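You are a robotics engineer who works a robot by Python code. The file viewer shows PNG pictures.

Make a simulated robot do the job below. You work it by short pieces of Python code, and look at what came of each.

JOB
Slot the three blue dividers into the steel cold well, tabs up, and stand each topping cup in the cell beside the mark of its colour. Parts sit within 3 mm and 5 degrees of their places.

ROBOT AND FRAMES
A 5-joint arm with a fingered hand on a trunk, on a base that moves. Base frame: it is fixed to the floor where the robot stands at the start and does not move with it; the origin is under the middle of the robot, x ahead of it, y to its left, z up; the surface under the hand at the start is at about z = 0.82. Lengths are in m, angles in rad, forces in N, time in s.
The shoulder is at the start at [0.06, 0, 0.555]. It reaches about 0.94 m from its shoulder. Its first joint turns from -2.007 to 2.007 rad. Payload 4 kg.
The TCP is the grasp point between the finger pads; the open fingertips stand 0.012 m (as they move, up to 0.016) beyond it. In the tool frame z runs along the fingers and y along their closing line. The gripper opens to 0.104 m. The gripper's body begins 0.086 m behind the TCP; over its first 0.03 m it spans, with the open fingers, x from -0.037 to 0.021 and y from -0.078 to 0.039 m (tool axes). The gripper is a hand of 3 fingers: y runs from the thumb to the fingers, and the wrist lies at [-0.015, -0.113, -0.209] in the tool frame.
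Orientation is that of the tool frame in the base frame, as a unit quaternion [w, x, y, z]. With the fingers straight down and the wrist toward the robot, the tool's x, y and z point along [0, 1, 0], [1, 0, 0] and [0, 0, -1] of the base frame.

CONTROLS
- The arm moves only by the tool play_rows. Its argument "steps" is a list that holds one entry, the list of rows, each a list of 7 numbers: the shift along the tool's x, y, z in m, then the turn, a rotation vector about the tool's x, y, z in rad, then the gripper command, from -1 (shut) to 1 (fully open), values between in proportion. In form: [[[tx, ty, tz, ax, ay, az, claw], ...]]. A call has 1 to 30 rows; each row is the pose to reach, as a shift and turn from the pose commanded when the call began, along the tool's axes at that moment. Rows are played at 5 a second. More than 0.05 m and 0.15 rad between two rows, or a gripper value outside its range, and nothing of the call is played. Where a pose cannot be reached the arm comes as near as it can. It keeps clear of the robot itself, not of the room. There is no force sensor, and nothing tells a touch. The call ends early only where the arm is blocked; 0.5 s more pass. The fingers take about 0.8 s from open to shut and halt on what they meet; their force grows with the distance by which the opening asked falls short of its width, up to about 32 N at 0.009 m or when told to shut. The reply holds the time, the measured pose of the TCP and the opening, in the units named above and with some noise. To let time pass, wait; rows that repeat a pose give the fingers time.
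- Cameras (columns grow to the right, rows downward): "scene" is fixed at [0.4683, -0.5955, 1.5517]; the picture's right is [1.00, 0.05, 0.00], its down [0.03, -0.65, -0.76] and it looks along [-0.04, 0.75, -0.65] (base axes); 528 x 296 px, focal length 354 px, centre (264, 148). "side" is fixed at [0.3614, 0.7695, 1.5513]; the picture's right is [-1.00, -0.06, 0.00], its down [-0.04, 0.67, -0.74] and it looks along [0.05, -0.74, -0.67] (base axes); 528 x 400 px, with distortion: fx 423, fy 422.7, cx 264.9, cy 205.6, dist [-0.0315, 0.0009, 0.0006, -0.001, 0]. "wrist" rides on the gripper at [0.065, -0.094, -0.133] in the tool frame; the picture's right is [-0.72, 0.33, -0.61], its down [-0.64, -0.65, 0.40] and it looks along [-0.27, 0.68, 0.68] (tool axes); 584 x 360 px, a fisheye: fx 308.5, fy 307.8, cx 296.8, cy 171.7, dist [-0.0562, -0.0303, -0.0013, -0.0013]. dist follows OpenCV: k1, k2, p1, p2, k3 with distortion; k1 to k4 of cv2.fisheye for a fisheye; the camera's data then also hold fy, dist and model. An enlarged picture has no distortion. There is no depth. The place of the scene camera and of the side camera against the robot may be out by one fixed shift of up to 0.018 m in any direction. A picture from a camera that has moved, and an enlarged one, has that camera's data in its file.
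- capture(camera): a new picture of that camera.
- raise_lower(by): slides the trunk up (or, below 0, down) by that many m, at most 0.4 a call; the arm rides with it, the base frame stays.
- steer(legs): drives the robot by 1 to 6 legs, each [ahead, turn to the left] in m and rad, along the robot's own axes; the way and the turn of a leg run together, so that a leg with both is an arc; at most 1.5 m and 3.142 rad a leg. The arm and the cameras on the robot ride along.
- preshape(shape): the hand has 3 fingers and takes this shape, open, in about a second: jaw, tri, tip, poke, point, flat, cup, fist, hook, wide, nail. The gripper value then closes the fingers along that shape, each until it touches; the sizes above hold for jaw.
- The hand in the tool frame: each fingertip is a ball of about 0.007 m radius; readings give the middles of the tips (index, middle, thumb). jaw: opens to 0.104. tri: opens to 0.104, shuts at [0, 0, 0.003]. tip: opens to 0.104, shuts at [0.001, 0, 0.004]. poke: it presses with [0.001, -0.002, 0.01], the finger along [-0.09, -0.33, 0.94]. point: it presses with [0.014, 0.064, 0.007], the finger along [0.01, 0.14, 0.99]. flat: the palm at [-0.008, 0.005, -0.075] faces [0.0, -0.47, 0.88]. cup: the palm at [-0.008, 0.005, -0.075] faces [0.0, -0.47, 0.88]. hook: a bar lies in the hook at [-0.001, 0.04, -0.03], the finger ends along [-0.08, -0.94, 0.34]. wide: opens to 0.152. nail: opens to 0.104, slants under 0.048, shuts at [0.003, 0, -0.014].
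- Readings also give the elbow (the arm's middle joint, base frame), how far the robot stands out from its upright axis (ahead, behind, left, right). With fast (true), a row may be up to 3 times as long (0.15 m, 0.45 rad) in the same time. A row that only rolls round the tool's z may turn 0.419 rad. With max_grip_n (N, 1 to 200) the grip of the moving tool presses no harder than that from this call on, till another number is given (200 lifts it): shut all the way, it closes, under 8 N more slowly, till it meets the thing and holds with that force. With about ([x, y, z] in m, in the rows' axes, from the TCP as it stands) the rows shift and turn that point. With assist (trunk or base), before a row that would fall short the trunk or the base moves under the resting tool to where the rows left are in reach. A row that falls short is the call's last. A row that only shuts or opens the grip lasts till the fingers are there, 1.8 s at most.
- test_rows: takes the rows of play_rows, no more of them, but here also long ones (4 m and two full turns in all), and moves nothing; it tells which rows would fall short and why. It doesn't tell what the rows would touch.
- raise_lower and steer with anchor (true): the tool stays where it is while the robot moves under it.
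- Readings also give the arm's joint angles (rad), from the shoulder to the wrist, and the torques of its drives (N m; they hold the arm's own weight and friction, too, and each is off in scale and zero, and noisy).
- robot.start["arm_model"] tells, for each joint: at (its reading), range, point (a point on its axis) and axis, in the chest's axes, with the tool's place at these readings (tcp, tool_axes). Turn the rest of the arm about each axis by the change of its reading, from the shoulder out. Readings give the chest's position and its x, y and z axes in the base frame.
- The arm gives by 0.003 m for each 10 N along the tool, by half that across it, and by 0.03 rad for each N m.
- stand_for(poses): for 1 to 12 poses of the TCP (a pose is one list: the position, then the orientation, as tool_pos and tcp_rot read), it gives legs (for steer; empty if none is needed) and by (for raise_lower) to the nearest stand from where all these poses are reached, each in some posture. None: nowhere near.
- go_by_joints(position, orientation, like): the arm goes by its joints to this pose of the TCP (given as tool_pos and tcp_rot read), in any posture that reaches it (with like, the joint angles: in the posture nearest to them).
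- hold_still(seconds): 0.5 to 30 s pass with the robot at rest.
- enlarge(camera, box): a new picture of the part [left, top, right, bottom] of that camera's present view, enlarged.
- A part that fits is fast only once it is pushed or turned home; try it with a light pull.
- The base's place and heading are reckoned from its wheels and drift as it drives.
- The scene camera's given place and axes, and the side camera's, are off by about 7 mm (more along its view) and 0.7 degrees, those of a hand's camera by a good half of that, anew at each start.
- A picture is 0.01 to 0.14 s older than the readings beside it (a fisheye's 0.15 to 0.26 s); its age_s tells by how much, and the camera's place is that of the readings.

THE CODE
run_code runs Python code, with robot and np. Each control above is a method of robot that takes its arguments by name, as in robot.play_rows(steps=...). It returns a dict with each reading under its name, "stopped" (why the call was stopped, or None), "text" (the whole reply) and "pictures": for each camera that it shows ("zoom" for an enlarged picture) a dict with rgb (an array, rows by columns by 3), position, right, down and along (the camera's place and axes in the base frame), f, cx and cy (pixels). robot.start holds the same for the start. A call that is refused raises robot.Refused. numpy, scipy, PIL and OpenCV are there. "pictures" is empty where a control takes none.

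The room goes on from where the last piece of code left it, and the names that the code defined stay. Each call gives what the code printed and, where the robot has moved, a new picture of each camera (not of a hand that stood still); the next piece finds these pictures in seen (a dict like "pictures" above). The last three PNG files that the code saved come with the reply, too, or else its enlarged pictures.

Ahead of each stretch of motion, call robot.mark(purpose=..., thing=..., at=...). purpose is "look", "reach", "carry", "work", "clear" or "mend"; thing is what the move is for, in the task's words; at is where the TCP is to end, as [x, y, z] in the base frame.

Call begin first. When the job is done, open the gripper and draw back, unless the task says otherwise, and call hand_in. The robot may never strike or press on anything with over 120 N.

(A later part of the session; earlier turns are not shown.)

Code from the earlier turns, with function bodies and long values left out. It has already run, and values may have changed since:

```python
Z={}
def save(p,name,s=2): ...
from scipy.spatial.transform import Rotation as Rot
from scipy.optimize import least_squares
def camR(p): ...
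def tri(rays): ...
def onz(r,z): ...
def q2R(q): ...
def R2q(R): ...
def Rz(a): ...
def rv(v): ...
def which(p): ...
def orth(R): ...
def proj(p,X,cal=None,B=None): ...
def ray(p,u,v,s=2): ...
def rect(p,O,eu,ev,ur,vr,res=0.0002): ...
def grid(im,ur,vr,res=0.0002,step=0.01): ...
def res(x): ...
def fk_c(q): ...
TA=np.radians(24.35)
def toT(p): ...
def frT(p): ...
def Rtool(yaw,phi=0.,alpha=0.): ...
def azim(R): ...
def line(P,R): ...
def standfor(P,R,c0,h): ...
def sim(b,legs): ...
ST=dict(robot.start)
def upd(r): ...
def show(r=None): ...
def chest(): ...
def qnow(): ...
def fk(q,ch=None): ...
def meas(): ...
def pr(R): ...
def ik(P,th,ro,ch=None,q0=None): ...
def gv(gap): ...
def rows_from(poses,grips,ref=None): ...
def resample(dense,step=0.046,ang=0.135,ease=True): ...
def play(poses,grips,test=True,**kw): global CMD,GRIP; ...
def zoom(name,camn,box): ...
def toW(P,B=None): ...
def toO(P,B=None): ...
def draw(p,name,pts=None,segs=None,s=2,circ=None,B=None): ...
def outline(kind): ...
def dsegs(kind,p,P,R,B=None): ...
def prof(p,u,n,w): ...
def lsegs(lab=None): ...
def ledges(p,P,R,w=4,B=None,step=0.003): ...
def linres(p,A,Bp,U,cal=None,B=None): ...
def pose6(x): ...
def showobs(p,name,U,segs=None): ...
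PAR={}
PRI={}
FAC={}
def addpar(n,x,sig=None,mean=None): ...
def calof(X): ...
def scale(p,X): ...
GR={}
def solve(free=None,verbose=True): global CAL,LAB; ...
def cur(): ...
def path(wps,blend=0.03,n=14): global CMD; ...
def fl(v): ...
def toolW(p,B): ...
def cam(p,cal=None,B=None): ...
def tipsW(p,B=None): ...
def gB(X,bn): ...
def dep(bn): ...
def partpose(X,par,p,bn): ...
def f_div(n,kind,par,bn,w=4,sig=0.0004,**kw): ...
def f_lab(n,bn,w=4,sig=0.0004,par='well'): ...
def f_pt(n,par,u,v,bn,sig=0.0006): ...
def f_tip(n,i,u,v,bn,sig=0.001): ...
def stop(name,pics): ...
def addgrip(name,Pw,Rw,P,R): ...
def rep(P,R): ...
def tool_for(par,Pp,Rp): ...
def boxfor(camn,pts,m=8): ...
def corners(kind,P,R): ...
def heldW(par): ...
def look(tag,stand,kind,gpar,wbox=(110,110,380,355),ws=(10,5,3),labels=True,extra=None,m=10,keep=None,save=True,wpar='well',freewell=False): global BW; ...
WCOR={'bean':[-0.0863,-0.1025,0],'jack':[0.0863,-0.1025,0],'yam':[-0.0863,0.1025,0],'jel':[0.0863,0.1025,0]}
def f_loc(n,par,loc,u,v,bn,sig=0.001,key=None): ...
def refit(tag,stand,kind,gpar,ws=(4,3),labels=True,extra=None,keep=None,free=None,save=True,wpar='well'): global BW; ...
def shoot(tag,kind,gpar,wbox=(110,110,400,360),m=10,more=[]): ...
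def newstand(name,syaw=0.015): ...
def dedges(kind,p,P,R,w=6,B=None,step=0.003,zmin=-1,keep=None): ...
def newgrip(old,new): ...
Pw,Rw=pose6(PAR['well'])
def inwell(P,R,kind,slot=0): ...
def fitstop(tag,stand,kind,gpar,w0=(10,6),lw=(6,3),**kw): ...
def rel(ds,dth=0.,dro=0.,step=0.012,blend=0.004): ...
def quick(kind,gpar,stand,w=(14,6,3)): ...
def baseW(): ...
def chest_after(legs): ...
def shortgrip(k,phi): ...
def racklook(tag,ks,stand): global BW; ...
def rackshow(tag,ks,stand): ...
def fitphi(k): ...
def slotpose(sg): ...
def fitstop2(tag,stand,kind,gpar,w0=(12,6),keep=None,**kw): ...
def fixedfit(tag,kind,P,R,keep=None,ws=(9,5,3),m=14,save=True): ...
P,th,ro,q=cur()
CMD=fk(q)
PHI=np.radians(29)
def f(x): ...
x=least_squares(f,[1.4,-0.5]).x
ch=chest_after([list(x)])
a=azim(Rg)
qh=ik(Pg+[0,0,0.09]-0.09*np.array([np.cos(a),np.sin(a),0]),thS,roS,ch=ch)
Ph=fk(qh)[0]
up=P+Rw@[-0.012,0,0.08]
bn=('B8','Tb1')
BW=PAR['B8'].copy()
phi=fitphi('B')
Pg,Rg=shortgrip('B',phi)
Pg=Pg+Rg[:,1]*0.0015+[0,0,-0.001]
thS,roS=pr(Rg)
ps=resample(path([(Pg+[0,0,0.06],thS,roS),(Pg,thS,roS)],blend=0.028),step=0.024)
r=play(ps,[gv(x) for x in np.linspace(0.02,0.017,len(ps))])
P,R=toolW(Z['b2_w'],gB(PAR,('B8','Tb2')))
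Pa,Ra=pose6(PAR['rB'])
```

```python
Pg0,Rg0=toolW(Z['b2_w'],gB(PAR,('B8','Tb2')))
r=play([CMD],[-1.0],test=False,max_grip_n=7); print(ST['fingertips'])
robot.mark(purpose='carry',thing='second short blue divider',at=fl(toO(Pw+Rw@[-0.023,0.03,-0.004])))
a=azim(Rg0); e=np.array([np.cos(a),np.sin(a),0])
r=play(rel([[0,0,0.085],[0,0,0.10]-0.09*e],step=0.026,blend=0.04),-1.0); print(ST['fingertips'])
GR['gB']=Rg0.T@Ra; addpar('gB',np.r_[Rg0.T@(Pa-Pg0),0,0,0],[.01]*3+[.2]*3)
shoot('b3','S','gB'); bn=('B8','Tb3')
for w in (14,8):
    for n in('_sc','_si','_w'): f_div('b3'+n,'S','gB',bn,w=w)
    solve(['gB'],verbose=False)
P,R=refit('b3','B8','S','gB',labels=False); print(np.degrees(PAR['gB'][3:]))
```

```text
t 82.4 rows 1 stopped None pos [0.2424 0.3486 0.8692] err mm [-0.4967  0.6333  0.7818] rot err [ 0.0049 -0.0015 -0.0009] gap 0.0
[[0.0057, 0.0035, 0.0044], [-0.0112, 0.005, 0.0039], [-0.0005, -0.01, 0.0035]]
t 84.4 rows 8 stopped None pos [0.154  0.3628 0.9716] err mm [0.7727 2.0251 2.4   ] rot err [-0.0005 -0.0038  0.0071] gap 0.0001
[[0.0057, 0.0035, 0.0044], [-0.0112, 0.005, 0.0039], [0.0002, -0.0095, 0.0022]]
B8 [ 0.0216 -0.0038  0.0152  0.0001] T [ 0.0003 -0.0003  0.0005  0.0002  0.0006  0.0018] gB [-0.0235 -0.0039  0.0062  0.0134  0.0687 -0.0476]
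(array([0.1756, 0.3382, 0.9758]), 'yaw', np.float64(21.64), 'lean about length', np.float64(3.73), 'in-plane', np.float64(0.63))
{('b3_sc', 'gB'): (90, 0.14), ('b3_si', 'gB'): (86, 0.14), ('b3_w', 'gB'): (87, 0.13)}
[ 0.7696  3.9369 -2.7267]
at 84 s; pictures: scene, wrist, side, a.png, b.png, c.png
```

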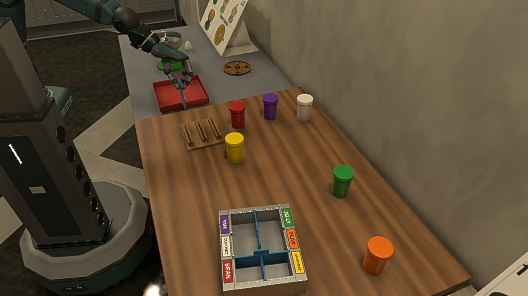

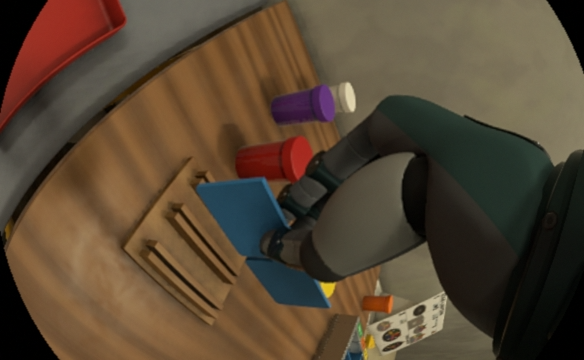

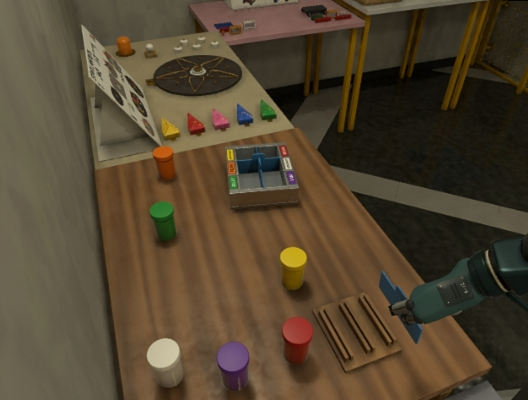

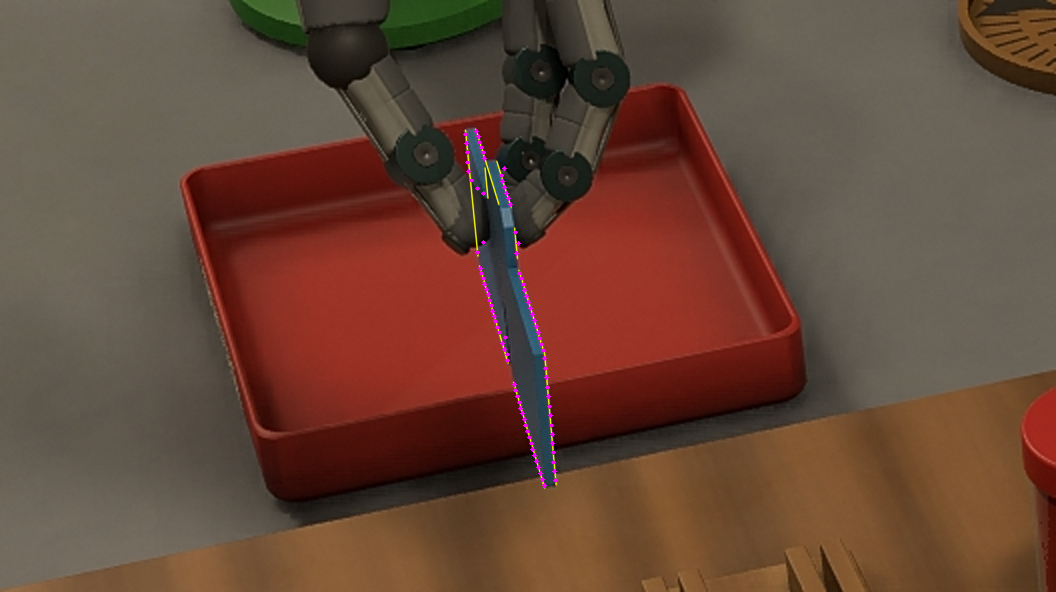

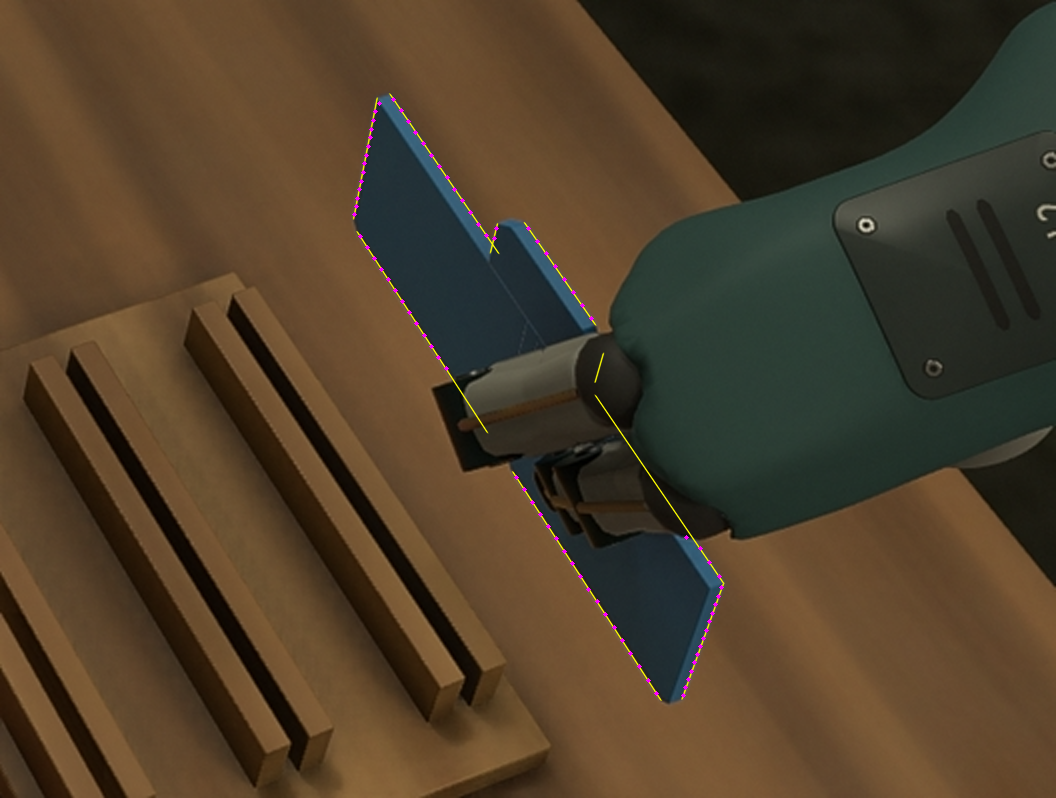

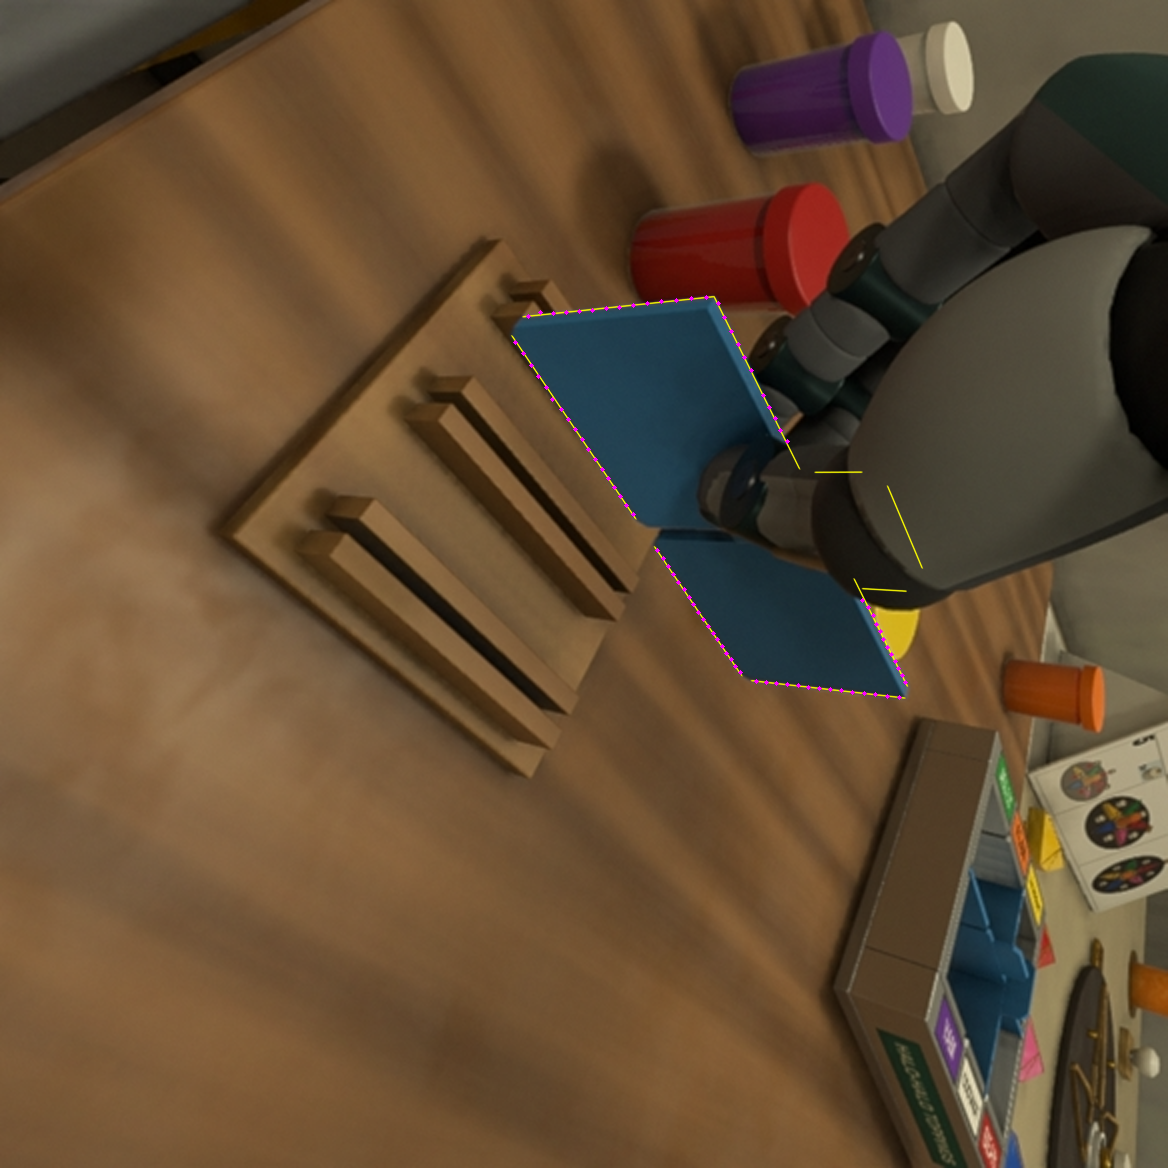

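```python
Pt,Rt=tool_for('gB',*slotpose(1))
for XT in (-0.225,-0.205,-0.19):
    def f(x):
        c,h=chest_after([[x[0],x[1]]]); return [standfor(Pt,Rt,c,h)[0],toT(toW(c))[0]-XT]
    x=least_squares(f,[-1.3,0.5]).x; ch=chest_after([list(x)])
    print(x,toT(baseW()),np.degrees(baseW()[2]-TA),toT(toW(ch[0])),np.degrees(ch[1]+BW[2]-TA),standfor(Pt,Rt,*ch))
    try: print(ik(Pt,*pr(Rt),ch=ch),ik(Pt+[0,0,0.09],*pr(Rt),ch=ch))
    except AssertionError as e: print(e)
```

```text
[-1.5111  0.5197] [-0.2073  0.5147] 74.4339563426506 [-0.225  -0.9793] 104.20822431498058 (np.float64(-3.611805324078506e-11), np.float64(0.7147588804386573), np.float64(-54.93395275557351))
('unreachable', array([ 0.3925, -0.1112,  0.8723]), np.float64(0.00028826218576101845))
[-1.4907  0.5465] [-0.2073  0.5147] 74.4339563426506 [-0.205  -0.9575] 105.74476222297284 (np.float64(-8.783503280195169e-10), np.float64(0.6864870406487819), np.float64(-56.47049066356577))
('unreachable', array([ 0.3925, -0.1112,  0.9623]), np.float64(0.00010928438009511659))
[-1.4756  0.5671] [-0.2073  0.5147] 74.4339563426506 [-0.19   -0.9411] 106.92741662598098 (np.float64(-3.131659755863256e-09), np.float64(0.6653179317408688), np.float64(-57.65314506657391))
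[ 1.0062  1.0355  0.7507  0.5052 -0.6772] [ 1.0062  1.0513  0.4679  0.7723 -0.6772]
at 84 s; pictures: none, as the robot has not moved
```

```python
print('poster foot',toT(onz(ray(Z['all_si'],490,438,3),0.805)),'beige far corner',toT(onz(ray(Z['all_si'],648,105,3),0.805)))
XT=-0.165
x=least_squares(f,[-1.3,0.5]).x; ch=chest_after([list(x)]); print(x,standfor(Pt,Rt,*ch),ik(Pt+[0,0,0.09],*pr(Rt),ch=ch))
for t in np.linspace(0,1,9):
    c=chest_after([list(x*t)]); print(toT(toW(c[0])),toT(toW(fk(qnow(),c)[0])))
robot.mark(purpose='carry',thing='second short blue divider',at=fl(Pt))
r=upd(robot.steer(legs=[[float(x[0]/1.018),float(x[1]/1.03)]])); show(r); quick('S','gB','B8')
BW=BW+(PAR['B7']-PAR['B5'])
newstand('B9',0.03); newgrip('gq','gB2')
P,R=heldW('gB2'); zoom('b4_si','side',boxfor('side',corners('S',P,R),14)); zoom('b4_w','wrist',(0,0,330,300)); stop('Tb4',['b4_si','b4_w'])
for n,fn in(('b4_si','a'),('b4_w','b')):
    draw(Z[n],fn+'.png',segs=[(P+R@a,P+R@b) for a,b,_ in dsegs('S',Z[n],P,R)],pts=[PAR['green'],PAR['orange']] if n=='b4_w' else None)
```

```text
poster foot [ 0.5665 -0.6096] beige far corner [ 0.1471 -1.479 ]
[-1.4509  0.6026] (np.float64(-1.1875452871021295e-08), np.float64(0.6301007751662773), np.float64(-59.68379169222399)) [ 1.0417  0.8207  0.8897  0.581  -0.6772]
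[-0.2073  0.5147] [0.3043 0.2595]
[-0.2493  0.3383] [0.28   0.1224]
[-0.278   0.1593] [ 0.2661 -0.0162]
[-0.2931 -0.0214] [ 0.2626 -0.1555]
[-0.2946 -0.2027] [ 0.2697 -0.2946]
[-0.2824 -0.3836] [ 0.2872 -0.4328]
[-0.2566 -0.5631] [ 0.315  -0.5693]
[-0.2174 -0.7402] [ 0.3531 -0.7033]
[-0.165  -0.9137] [ 0.4011 -0.8341]
stopped None; t 91.3; tool_pos [0.6767, -0.5988, 0.9697]; tcp_rot [0.226, 0.282, 0.93, -0.068]; finger_gap 0.0003; joint angles [1.845, 0.215, 0.0, 1.791, 0.0, 0.354, -0.707]; robot x, y, heading [0.1828, -0.8828, 2.284]; chest position [0.1787, -0.8823, 0.9551]; stands out [0.286, 0.286, 0.326, 0.606]; 
91.3 pos [-23.4  -4.1   6.2] inplane,lean,yaw [ 0.86  3.76 -3.23] fit 0.07 [[5.7, 3.5, 4.4], [-10.9, 5.1, 4.4], [1.5, -9.2, 2.6]]
at 91 s; pictures: scene, wrist, side, a.png, b.png
```

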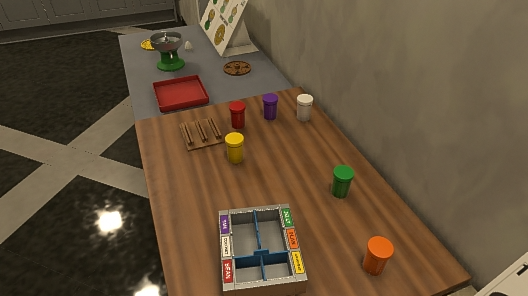

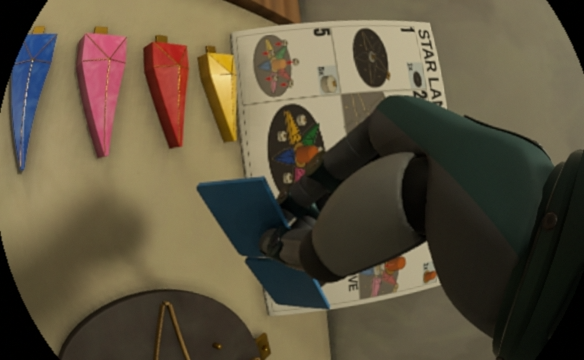

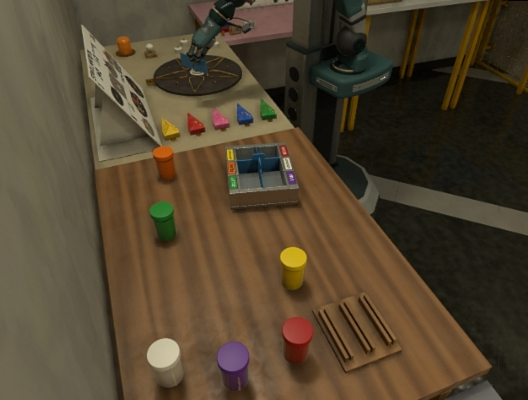

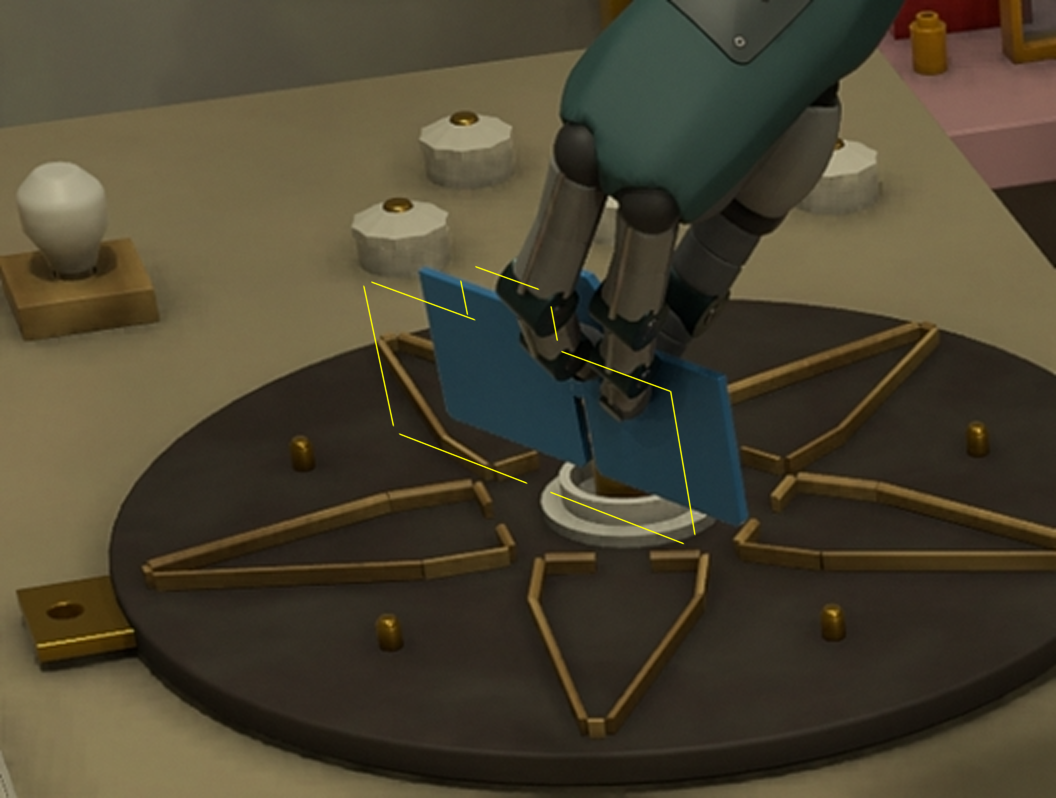

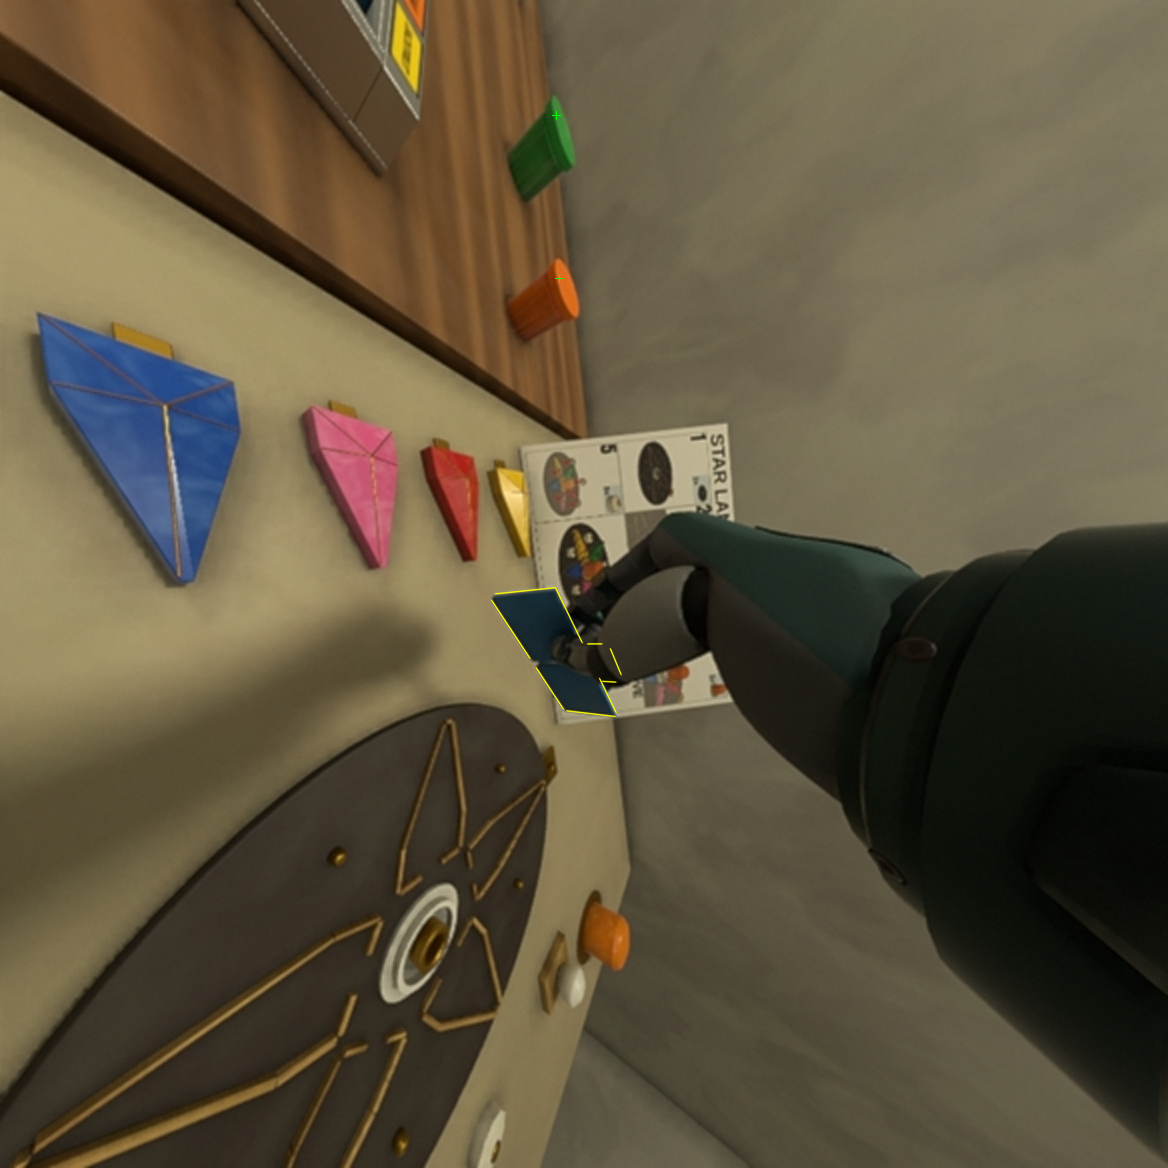

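```python
bn=('B9','Tb4'); PRI['gB2']=(PAR['gB2'].copy(),np.array([.0005]*3+[.003]*3))
f_pt('b4_w','orange',568,290,bn,0.004); f_pt('b4_w','green',565,132,bn,0.004); f_loc('b4_w','well',WCOR['jack'],420,119,bn,0.002)
for loc,u,v in [([0,-0.062,0],421,269),([0,0.062,0],723,377)]: f_loc('b4_si','gB2',loc,u,v,bn)
solve(['B9'],verbose=False); print(PAR['B9'])
for w in (4,3):
    f_div('b4_si','S','gB2',bn,w=w); solve(['B9','Tb4'],verbose=w==3)
BW=PAR['B9'].copy(); Pt,Rt=tool_for('gB2',*slotpose(1)); print(standfor(Pt,Rt,*chest()),toT(baseW()),ik(Pt+[0,0,0.09],*pr(Rt)))
```

```text
[-0.0059 -0.0031  0.0282  0.    ]
B9 [-0.0048 -0.0005  0.026   0.0003] +- [1.3969 2.0476 2.2906 0.3973]
Tb4 [-0.0001 -0.     -0.0002  0.0003 -0.0015 -0.0002] +- [0.4802 0.5    0.421  1.7099 1.1957 1.9217]
{('b4_w', 'orange'): (2, 0.7), ('b4_w', 'green'): (2, 0.45), ('b4_w', 'loc[0.0863, -0.1025, 0]'): (2, 1.13), ('b4_si', 'loc[0, -0.062, 0]'): (2, 0.08), ('b4_si', 'loc[0, 0.062, 0]'): (2, 0.12), ('b4_si', 'gB2'): (86, 0.25)}
(np.float64(-0.04553775631368143), np.float64(0.63970743445928), np.float64(-58.21896578088322)) [-0.1827 -0.8808] [ 1.0664  0.7643  0.9921  0.5368 -0.6814]
at 91 s; pictures: none, as the robot has not moved
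```

```python
s=standfor(Pt,Rt,*chest())[0]
robot.mark(purpose='carry',thing='second short blue divider',at=fl(Pt))
r=upd(robot.steer(legs=[[float(s/1.01),0.0]])); show(r); print(standfor(Pt,Rt,*chest()))
th,ro=pr(Rt)
ps=resample(path([(Pt+[0,0,0.092],th,ro),(Pt+[0,0,0.055],th,ro)],blend=0.03),step=0.042)
r=play(ps,-1.0); print(ST['fingertips'])
P,R=heldW('gB2'); P,R=fixedfit('b5','S',P,R,ws=(14,9,5,3),m=16)
```

```text
stopped None; t 92.2; tool_pos [0.7045, -0.6324, 0.9698]; tcp_rot [0.226, 0.282, 0.93, -0.068]; finger_gap 0.0003; joint angles [1.845, 0.215, 0.0, 1.791, 0.0, 0.354, -0.707]; robot x, y, heading [0.2085, -0.9153, 2.284]; chest position [0.2076, -0.9144, 0.9549]; stands out [0.286, 0.286, 0.326, 0.606]; 
(np.float64(-0.001675364686339905), np.float64(0.6384151071289844), np.float64(-58.105237137813425))
t 95.9 rows 16 stopped None pos [ 0.4184 -0.1189  0.9256] err mm [ 0.6807  0.5201 -1.4819] rot err [ 0.002  -0.     -0.0027] gap 0.0003
[[0.0057, 0.0035, 0.0044], [-0.0109, 0.0051, 0.0044], [0.0015, -0.0092, 0.0026]]
(array([ 0.4412, -0.1035,  0.9298]), 'yaw', np.float64(99.05), 'lean about length', np.float64(0.63), 'in-plane', np.float64(-0.67)) {'b5_sc': (84, 0.29), 'b5_si': (72, 1.33)}
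+end bottom mm [-59.32  35.17   6.35] top [-59.83  35.68  51.35]
-end bottom mm [64.6  31.15  7.8 ] top [64.09 31.66 52.79]
at 96 s; pictures: scene, wrist, side, a.png, b.png
```

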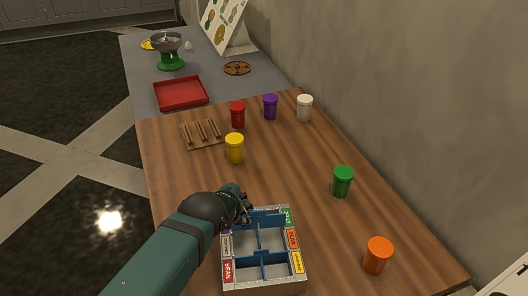

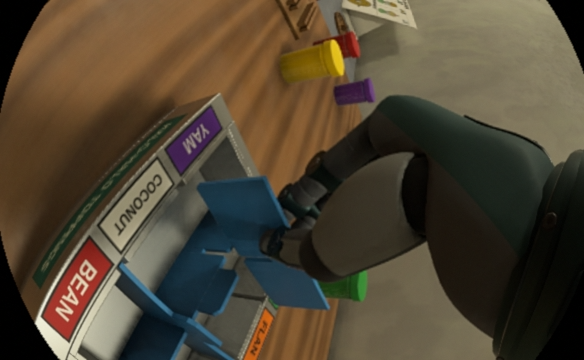

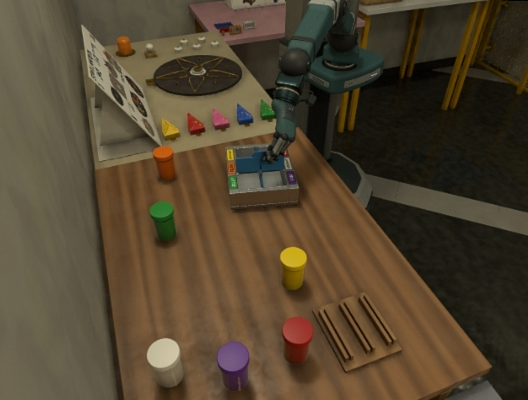

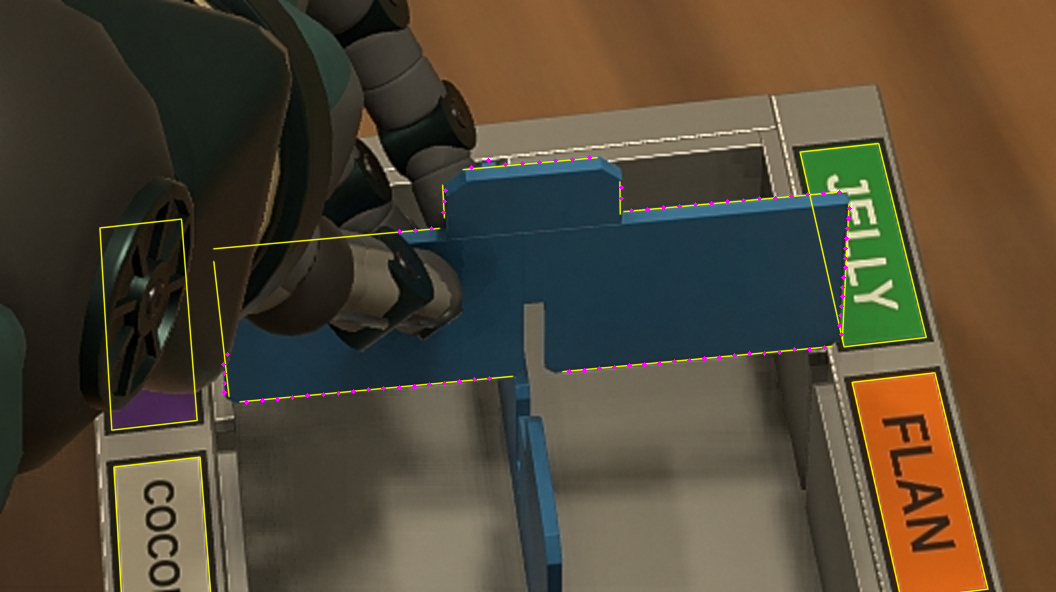

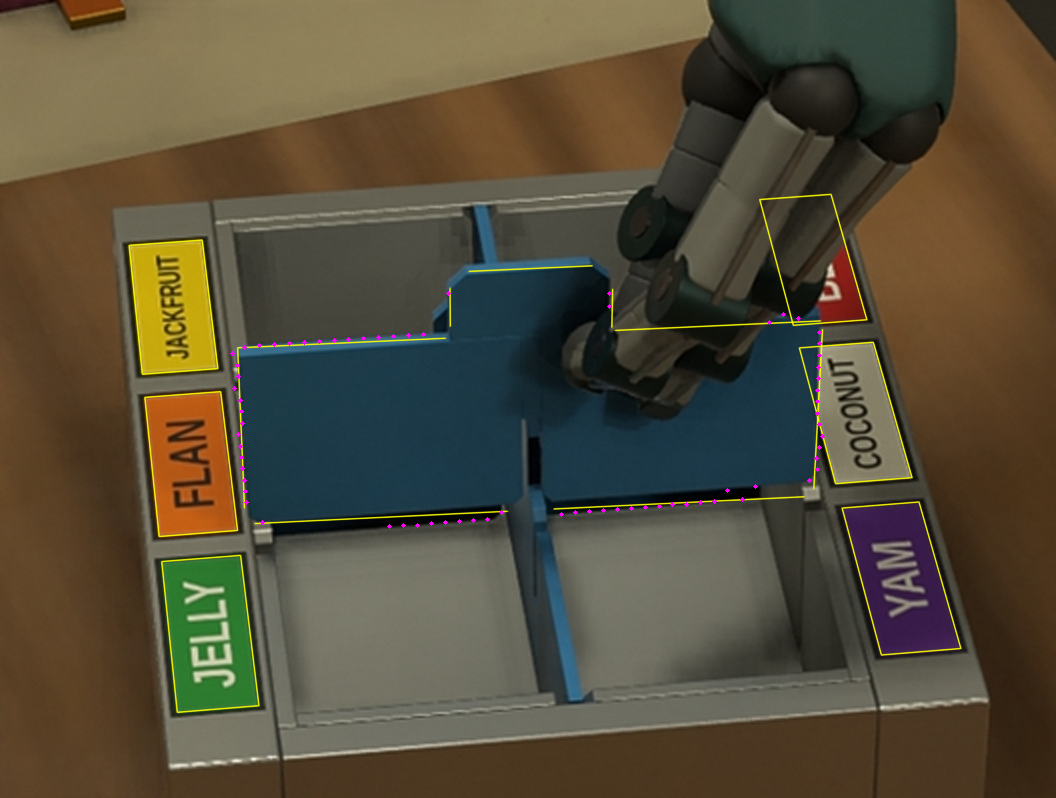

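```python
for n in('b5_sc','b5_si'): FAC.pop((n,'pb5'))
zoom('b5_w','wrist',(110,80,400,360)); stop('Tb5',['b5_sc','b5_si','b5_w']); newstand('B10'); newgrip('gB2','gB3'); bn=('B10','Tb5')
nob=lambda X:X[2]>-0.044
def fitB(tag,stand,g,ws=(8,5,3,3)):
    global BW
    bn=(stand,'T'+tag); U={}
    f_div(tag+'_w','S',g,bn,w=5); solve([g],verbose=False)
    for w in ws:
        U[tag+'_sc']=f_div(tag+'_sc','S',g,bn,w=w); U[tag+'_si']=f_div(tag+'_si','S',g,bn,w=w,keep=nob); U[tag+'_w']=list(f_div(tag+'_w','S',g,bn,w=min(w,4)))
        if w<=5: U[tag+'_w']+=list(f_lab(tag+'_w',bn,w=w))
        solve([stand,'T'+tag,g],verbose=False)
    BW=PAR[stand].copy(); P,R=partpose(PAR,g,Z[tag+'_w'],bn); print(rep(P,R),np.degrees(PAR[g][3:]),{k:(len(f(PAR)),round(float(np.median(np.abs(f(PAR)))),2)) for k,(f,d) in FAC.items() if k[0] in U}); inwell(P,R,'S')
    for n,fn in zip(U,'abc'):
        Z[n]['B']=gB_(bn); showobs(Z[n],fn+'.png',U[n],[(P+R@a,P+R@b) for a,b,_ in dsegs('S',Z[n],P,R)])
    return P,R
gB_=lambda bn: gB(PAR,bn)
P,R=fitB('b5','B10','gB3')
Pt,Rt=tool_for('gB3',*slotpose(1)); print(standfor(Pt,Rt,*chest()),pr(Rt),pr(meas()[1]))
```

```text
(array([ 0.4418, -0.1045,  0.9316]), 'yaw', np.float64(100.12), 'lean about length', np.float64(1.14), 'in-plane', np.float64(0.67)) [ 1.6337  4.5254 -3.7291] {('b5_w', 'gB3'): (77, 1.3), ('b5_sc', 'gB3'): (85, 0.54), ('b5_si', 'gB3'): (55, 0.68), ('b5_w', 'well'): (168, 0.17)}
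+end bottom mm [-59.98  32.65   9.66] top [-59.44  33.53  54.64]
-end bottom mm [64.   30.9   8.21] top [64.54 31.79 53.19]
(np.float64(-0.006205954090050028), np.float64(0.6346300552867198), np.float64(-57.80424756539562)) (np.float64(2.2750332134882507), -0.6890707848983699) (np.float64(2.2914026926994735), -0.6806721201852706)
at 96 s; pictures: a.png, b.png, c.png
```

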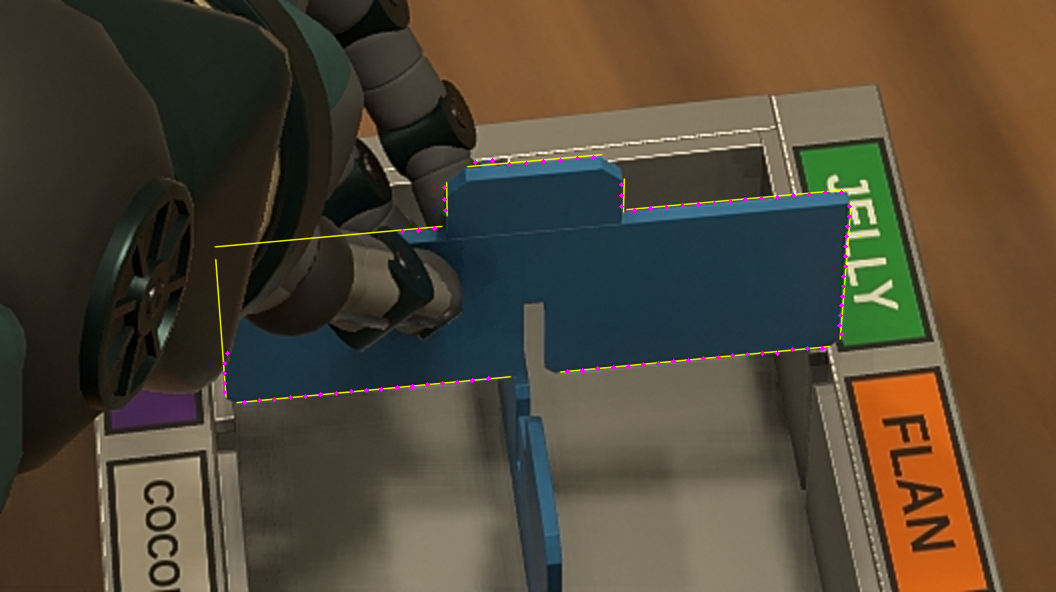

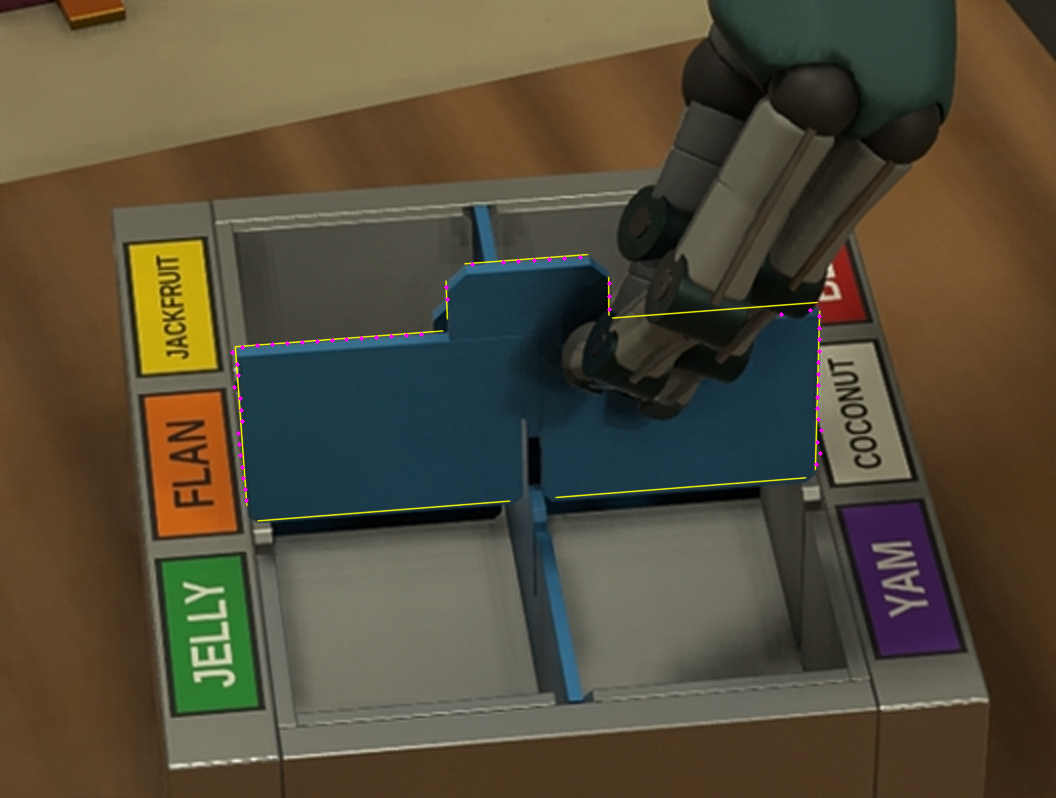

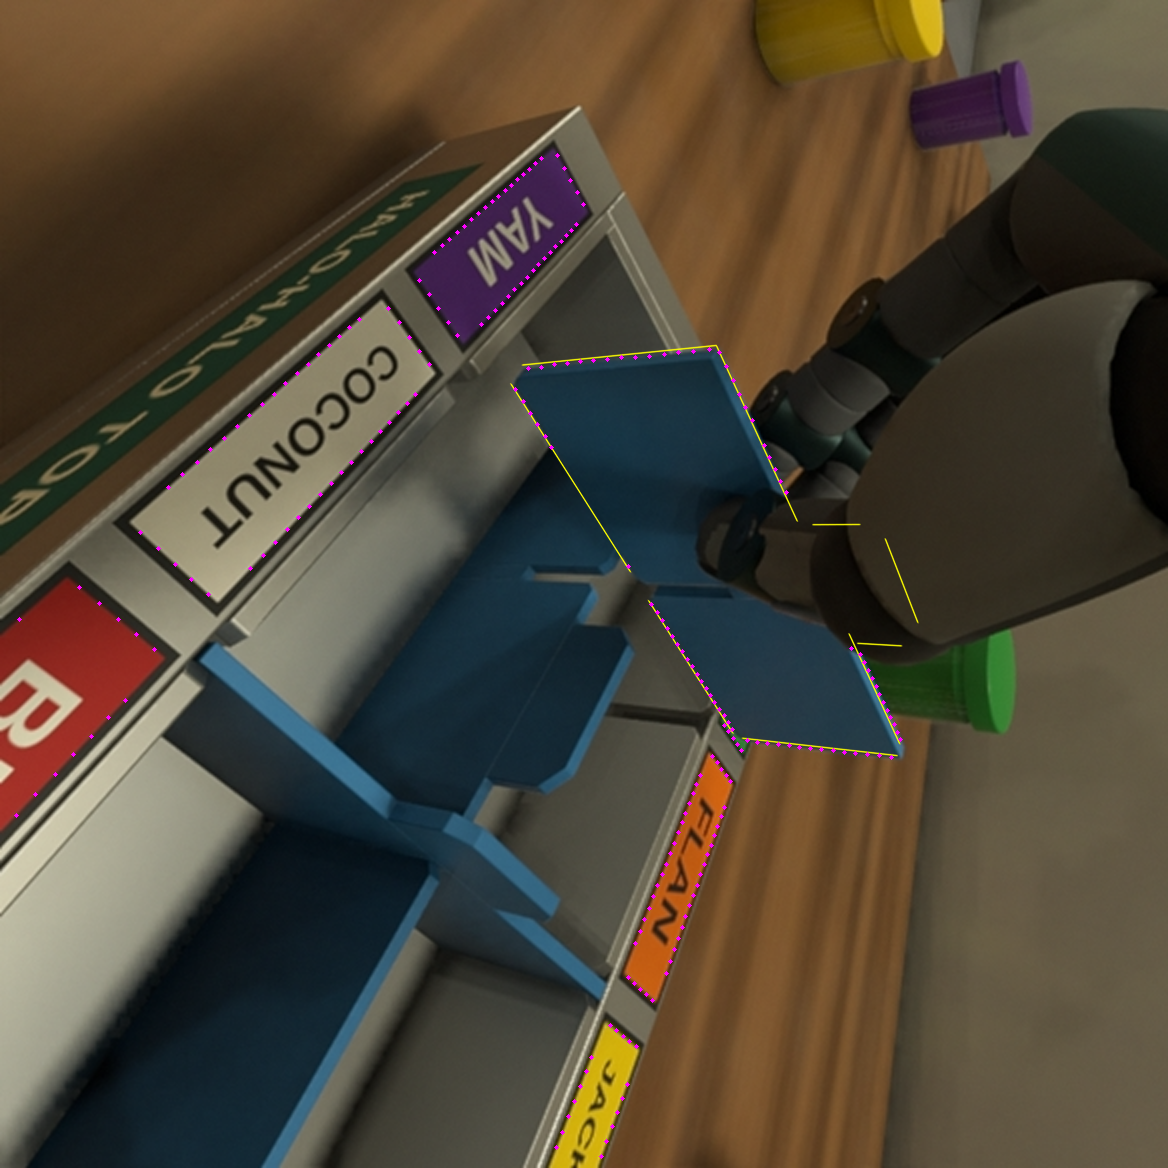

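```python
for k in [k for k in FAC if k[0] in('b5_sc','b5_si','b5_w')]: FAC.pop(k)
def fixedfit(tag,kind,P,R,keep=None,keep_si=None,ws=(9,5,3),m=14,save=True):
    cs=corners(kind,P,R); ns=[tag+'_sc',tag+'_si']; zoom(ns[0],'scene',boxfor('scene',cs,m)); zoom(ns[1],'side',boxfor('side',cs,m))
    yaw=np.arctan2(R[1,0],R[0,0]); t=Rot.from_matrix(Rz(-yaw)@R).as_rotvec(); addpar('p'+tag,np.r_[P,yaw,t[0],t[1]],[.005]*3+[.05]*3); U={}
    for w in ws:
        for n,k in zip(ns,(keep,keep_si or keep)): U[n]=f_div(n,kind,'p'+tag,'B0',w=w,keep=k)
        solve(['p'+tag],verbose=False)
    P,R=pose6(PAR['p'+tag]); print(rep(P,R),{k[0]:(len(f(PAR)),round(float(np.median(np.abs(f(PAR)))),2)) for k,(f,d) in FAC.items() if k[0] in ns}); inwell(P,R,kind)
    Pw,Rw=pose6(PAR['well'])
    if save:
        for n,fn in zip(ns,'ab'): showobs(Z[n],fn+'.png',U[n],[(P+R@a,P+R@b) for a,b,_ in dsegs(kind,Z[n],P,R)]+[(Pw+Rw@a,Pw+Rw@b) for a,b,_ in lsegs()])
    return P,R
P,R=fixedfit('b5f','S',P,R,keep_si=nob,ws=(4,3),save=False)
c=Rw.T@(P+R@[0,0,-0.045]-Pw); print(c*1000)
```

```text
(array([ 0.4415, -0.1044,  0.931 ]), 'yaw', np.float64(99.85), 'lean about length', np.float64(0.86), 'in-plane', np.float64(0.41)) {'b5f_sc': (84, 0.11), 'b5f_si': (55, 0.33)}
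+end bottom mm [-59.99  33.28   8.8 ] top [-59.66  33.95  53.79]
-end bottom mm [63.99 30.96  7.92] top [64.32 31.63 52.92]
[ 1.9984 32.1151  8.3611]
at 96 s; pictures: 203_zoom.png, 204_zoom.png
```

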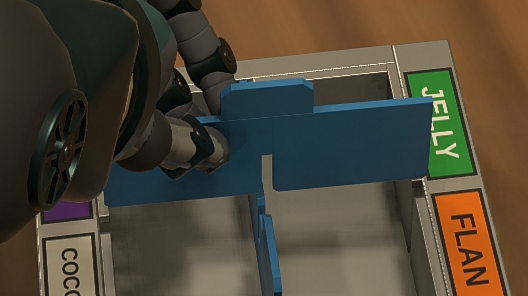

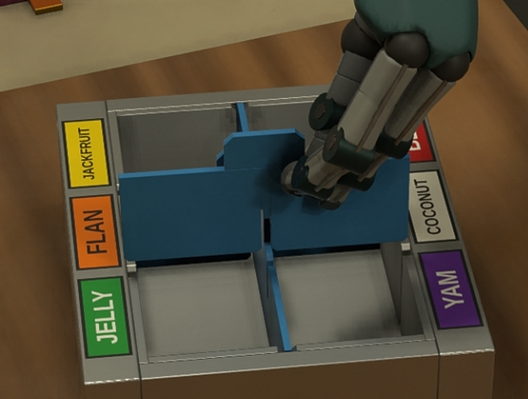

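```python
def correct(P,R,Pt_,Rt_,loc,wts=(0.045,0.03,0.062)):
    "tool target that brings the part (now at world P,R) with its point loc to the target's; returns dW,dth,dro"
    Pm,th,ro,q=cur(); Pm,Rm=fk(q); Pmw=toW(Pm); Rmw=Rz(BW[2])@Rm; gp=Rmw.T@(P+R@loc-Pmw); gr=Rmw.T@R
    def f(x):
        Pn,Rn=fk(ik(Pm+x[:3],th+x[3],ro+x[4],q0=q)); Rn=Rz(BW[2])@Rn
        return np.r_[(toW(Pn)+Rn@gp-(Pt_+Rt_@loc))*10,Rot.from_matrix(Rt_.T@Rn@gr).as_rotvec()*wts]
    s=least_squares(f,np.zeros(5),diff_step=None,x_scale=0.001); print('left deg (in-plane,lean,yaw)',np.degrees(s.fun[3:]/wts),'move',s.x)
    return Rz(BW[2])@s.x[:3],s.x[3],s.x[4]
Ps,Rs=slotpose(1); Ps=Ps+Rw@[-0.0001,-0.0002,0.048]
d,dth,dro=correct(P,R,Ps,Rs,np.array([0,0,-0.045]))
r=play(rel([d*[1,1,0.4],d],dth,dro,step=0.004,blend=0.002),-1.0); print(ST['fingertips'])
P,R=fixedfit('b6','S',Ps,Rs,keep_si=nob,ws=(7,4,3))
```

```text
left deg (in-plane,lean,yaw) [-0.5203  0.6035 -0.3226] move [-0.0023 -0.0032 -0.0057 -0.0113 -0.0165]
t 97.0 rows 3 stopped None pos [ 0.4157 -0.1222  0.9218] err mm [-0.4109 -0.0776  1.9292] rot err [-0.0009 -0.0037  0.0016] gap 0.0
[[0.0057, 0.0035, 0.0044], [-0.0109, 0.0051, 0.0044], [0.0002, -0.0087, 0.0033]]
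(array([ 0.4395, -0.1068,  0.9279]), 'yaw', np.float64(101.47), 'lean about length', np.float64(0.0), 'in-plane', np.float64(-0.78)) {'b6_sc': (86, 0.11), 'b6_si': (51, 0.23)}
+end bottom mm [-61.52  30.21   4.32] top [-62.14  30.21  49.32]
-end bottom mm [62.46 31.4   6.02] top [61.85 31.4  51.02]
at 97 s; pictures: scene, wrist, side, a.png, b.png
```

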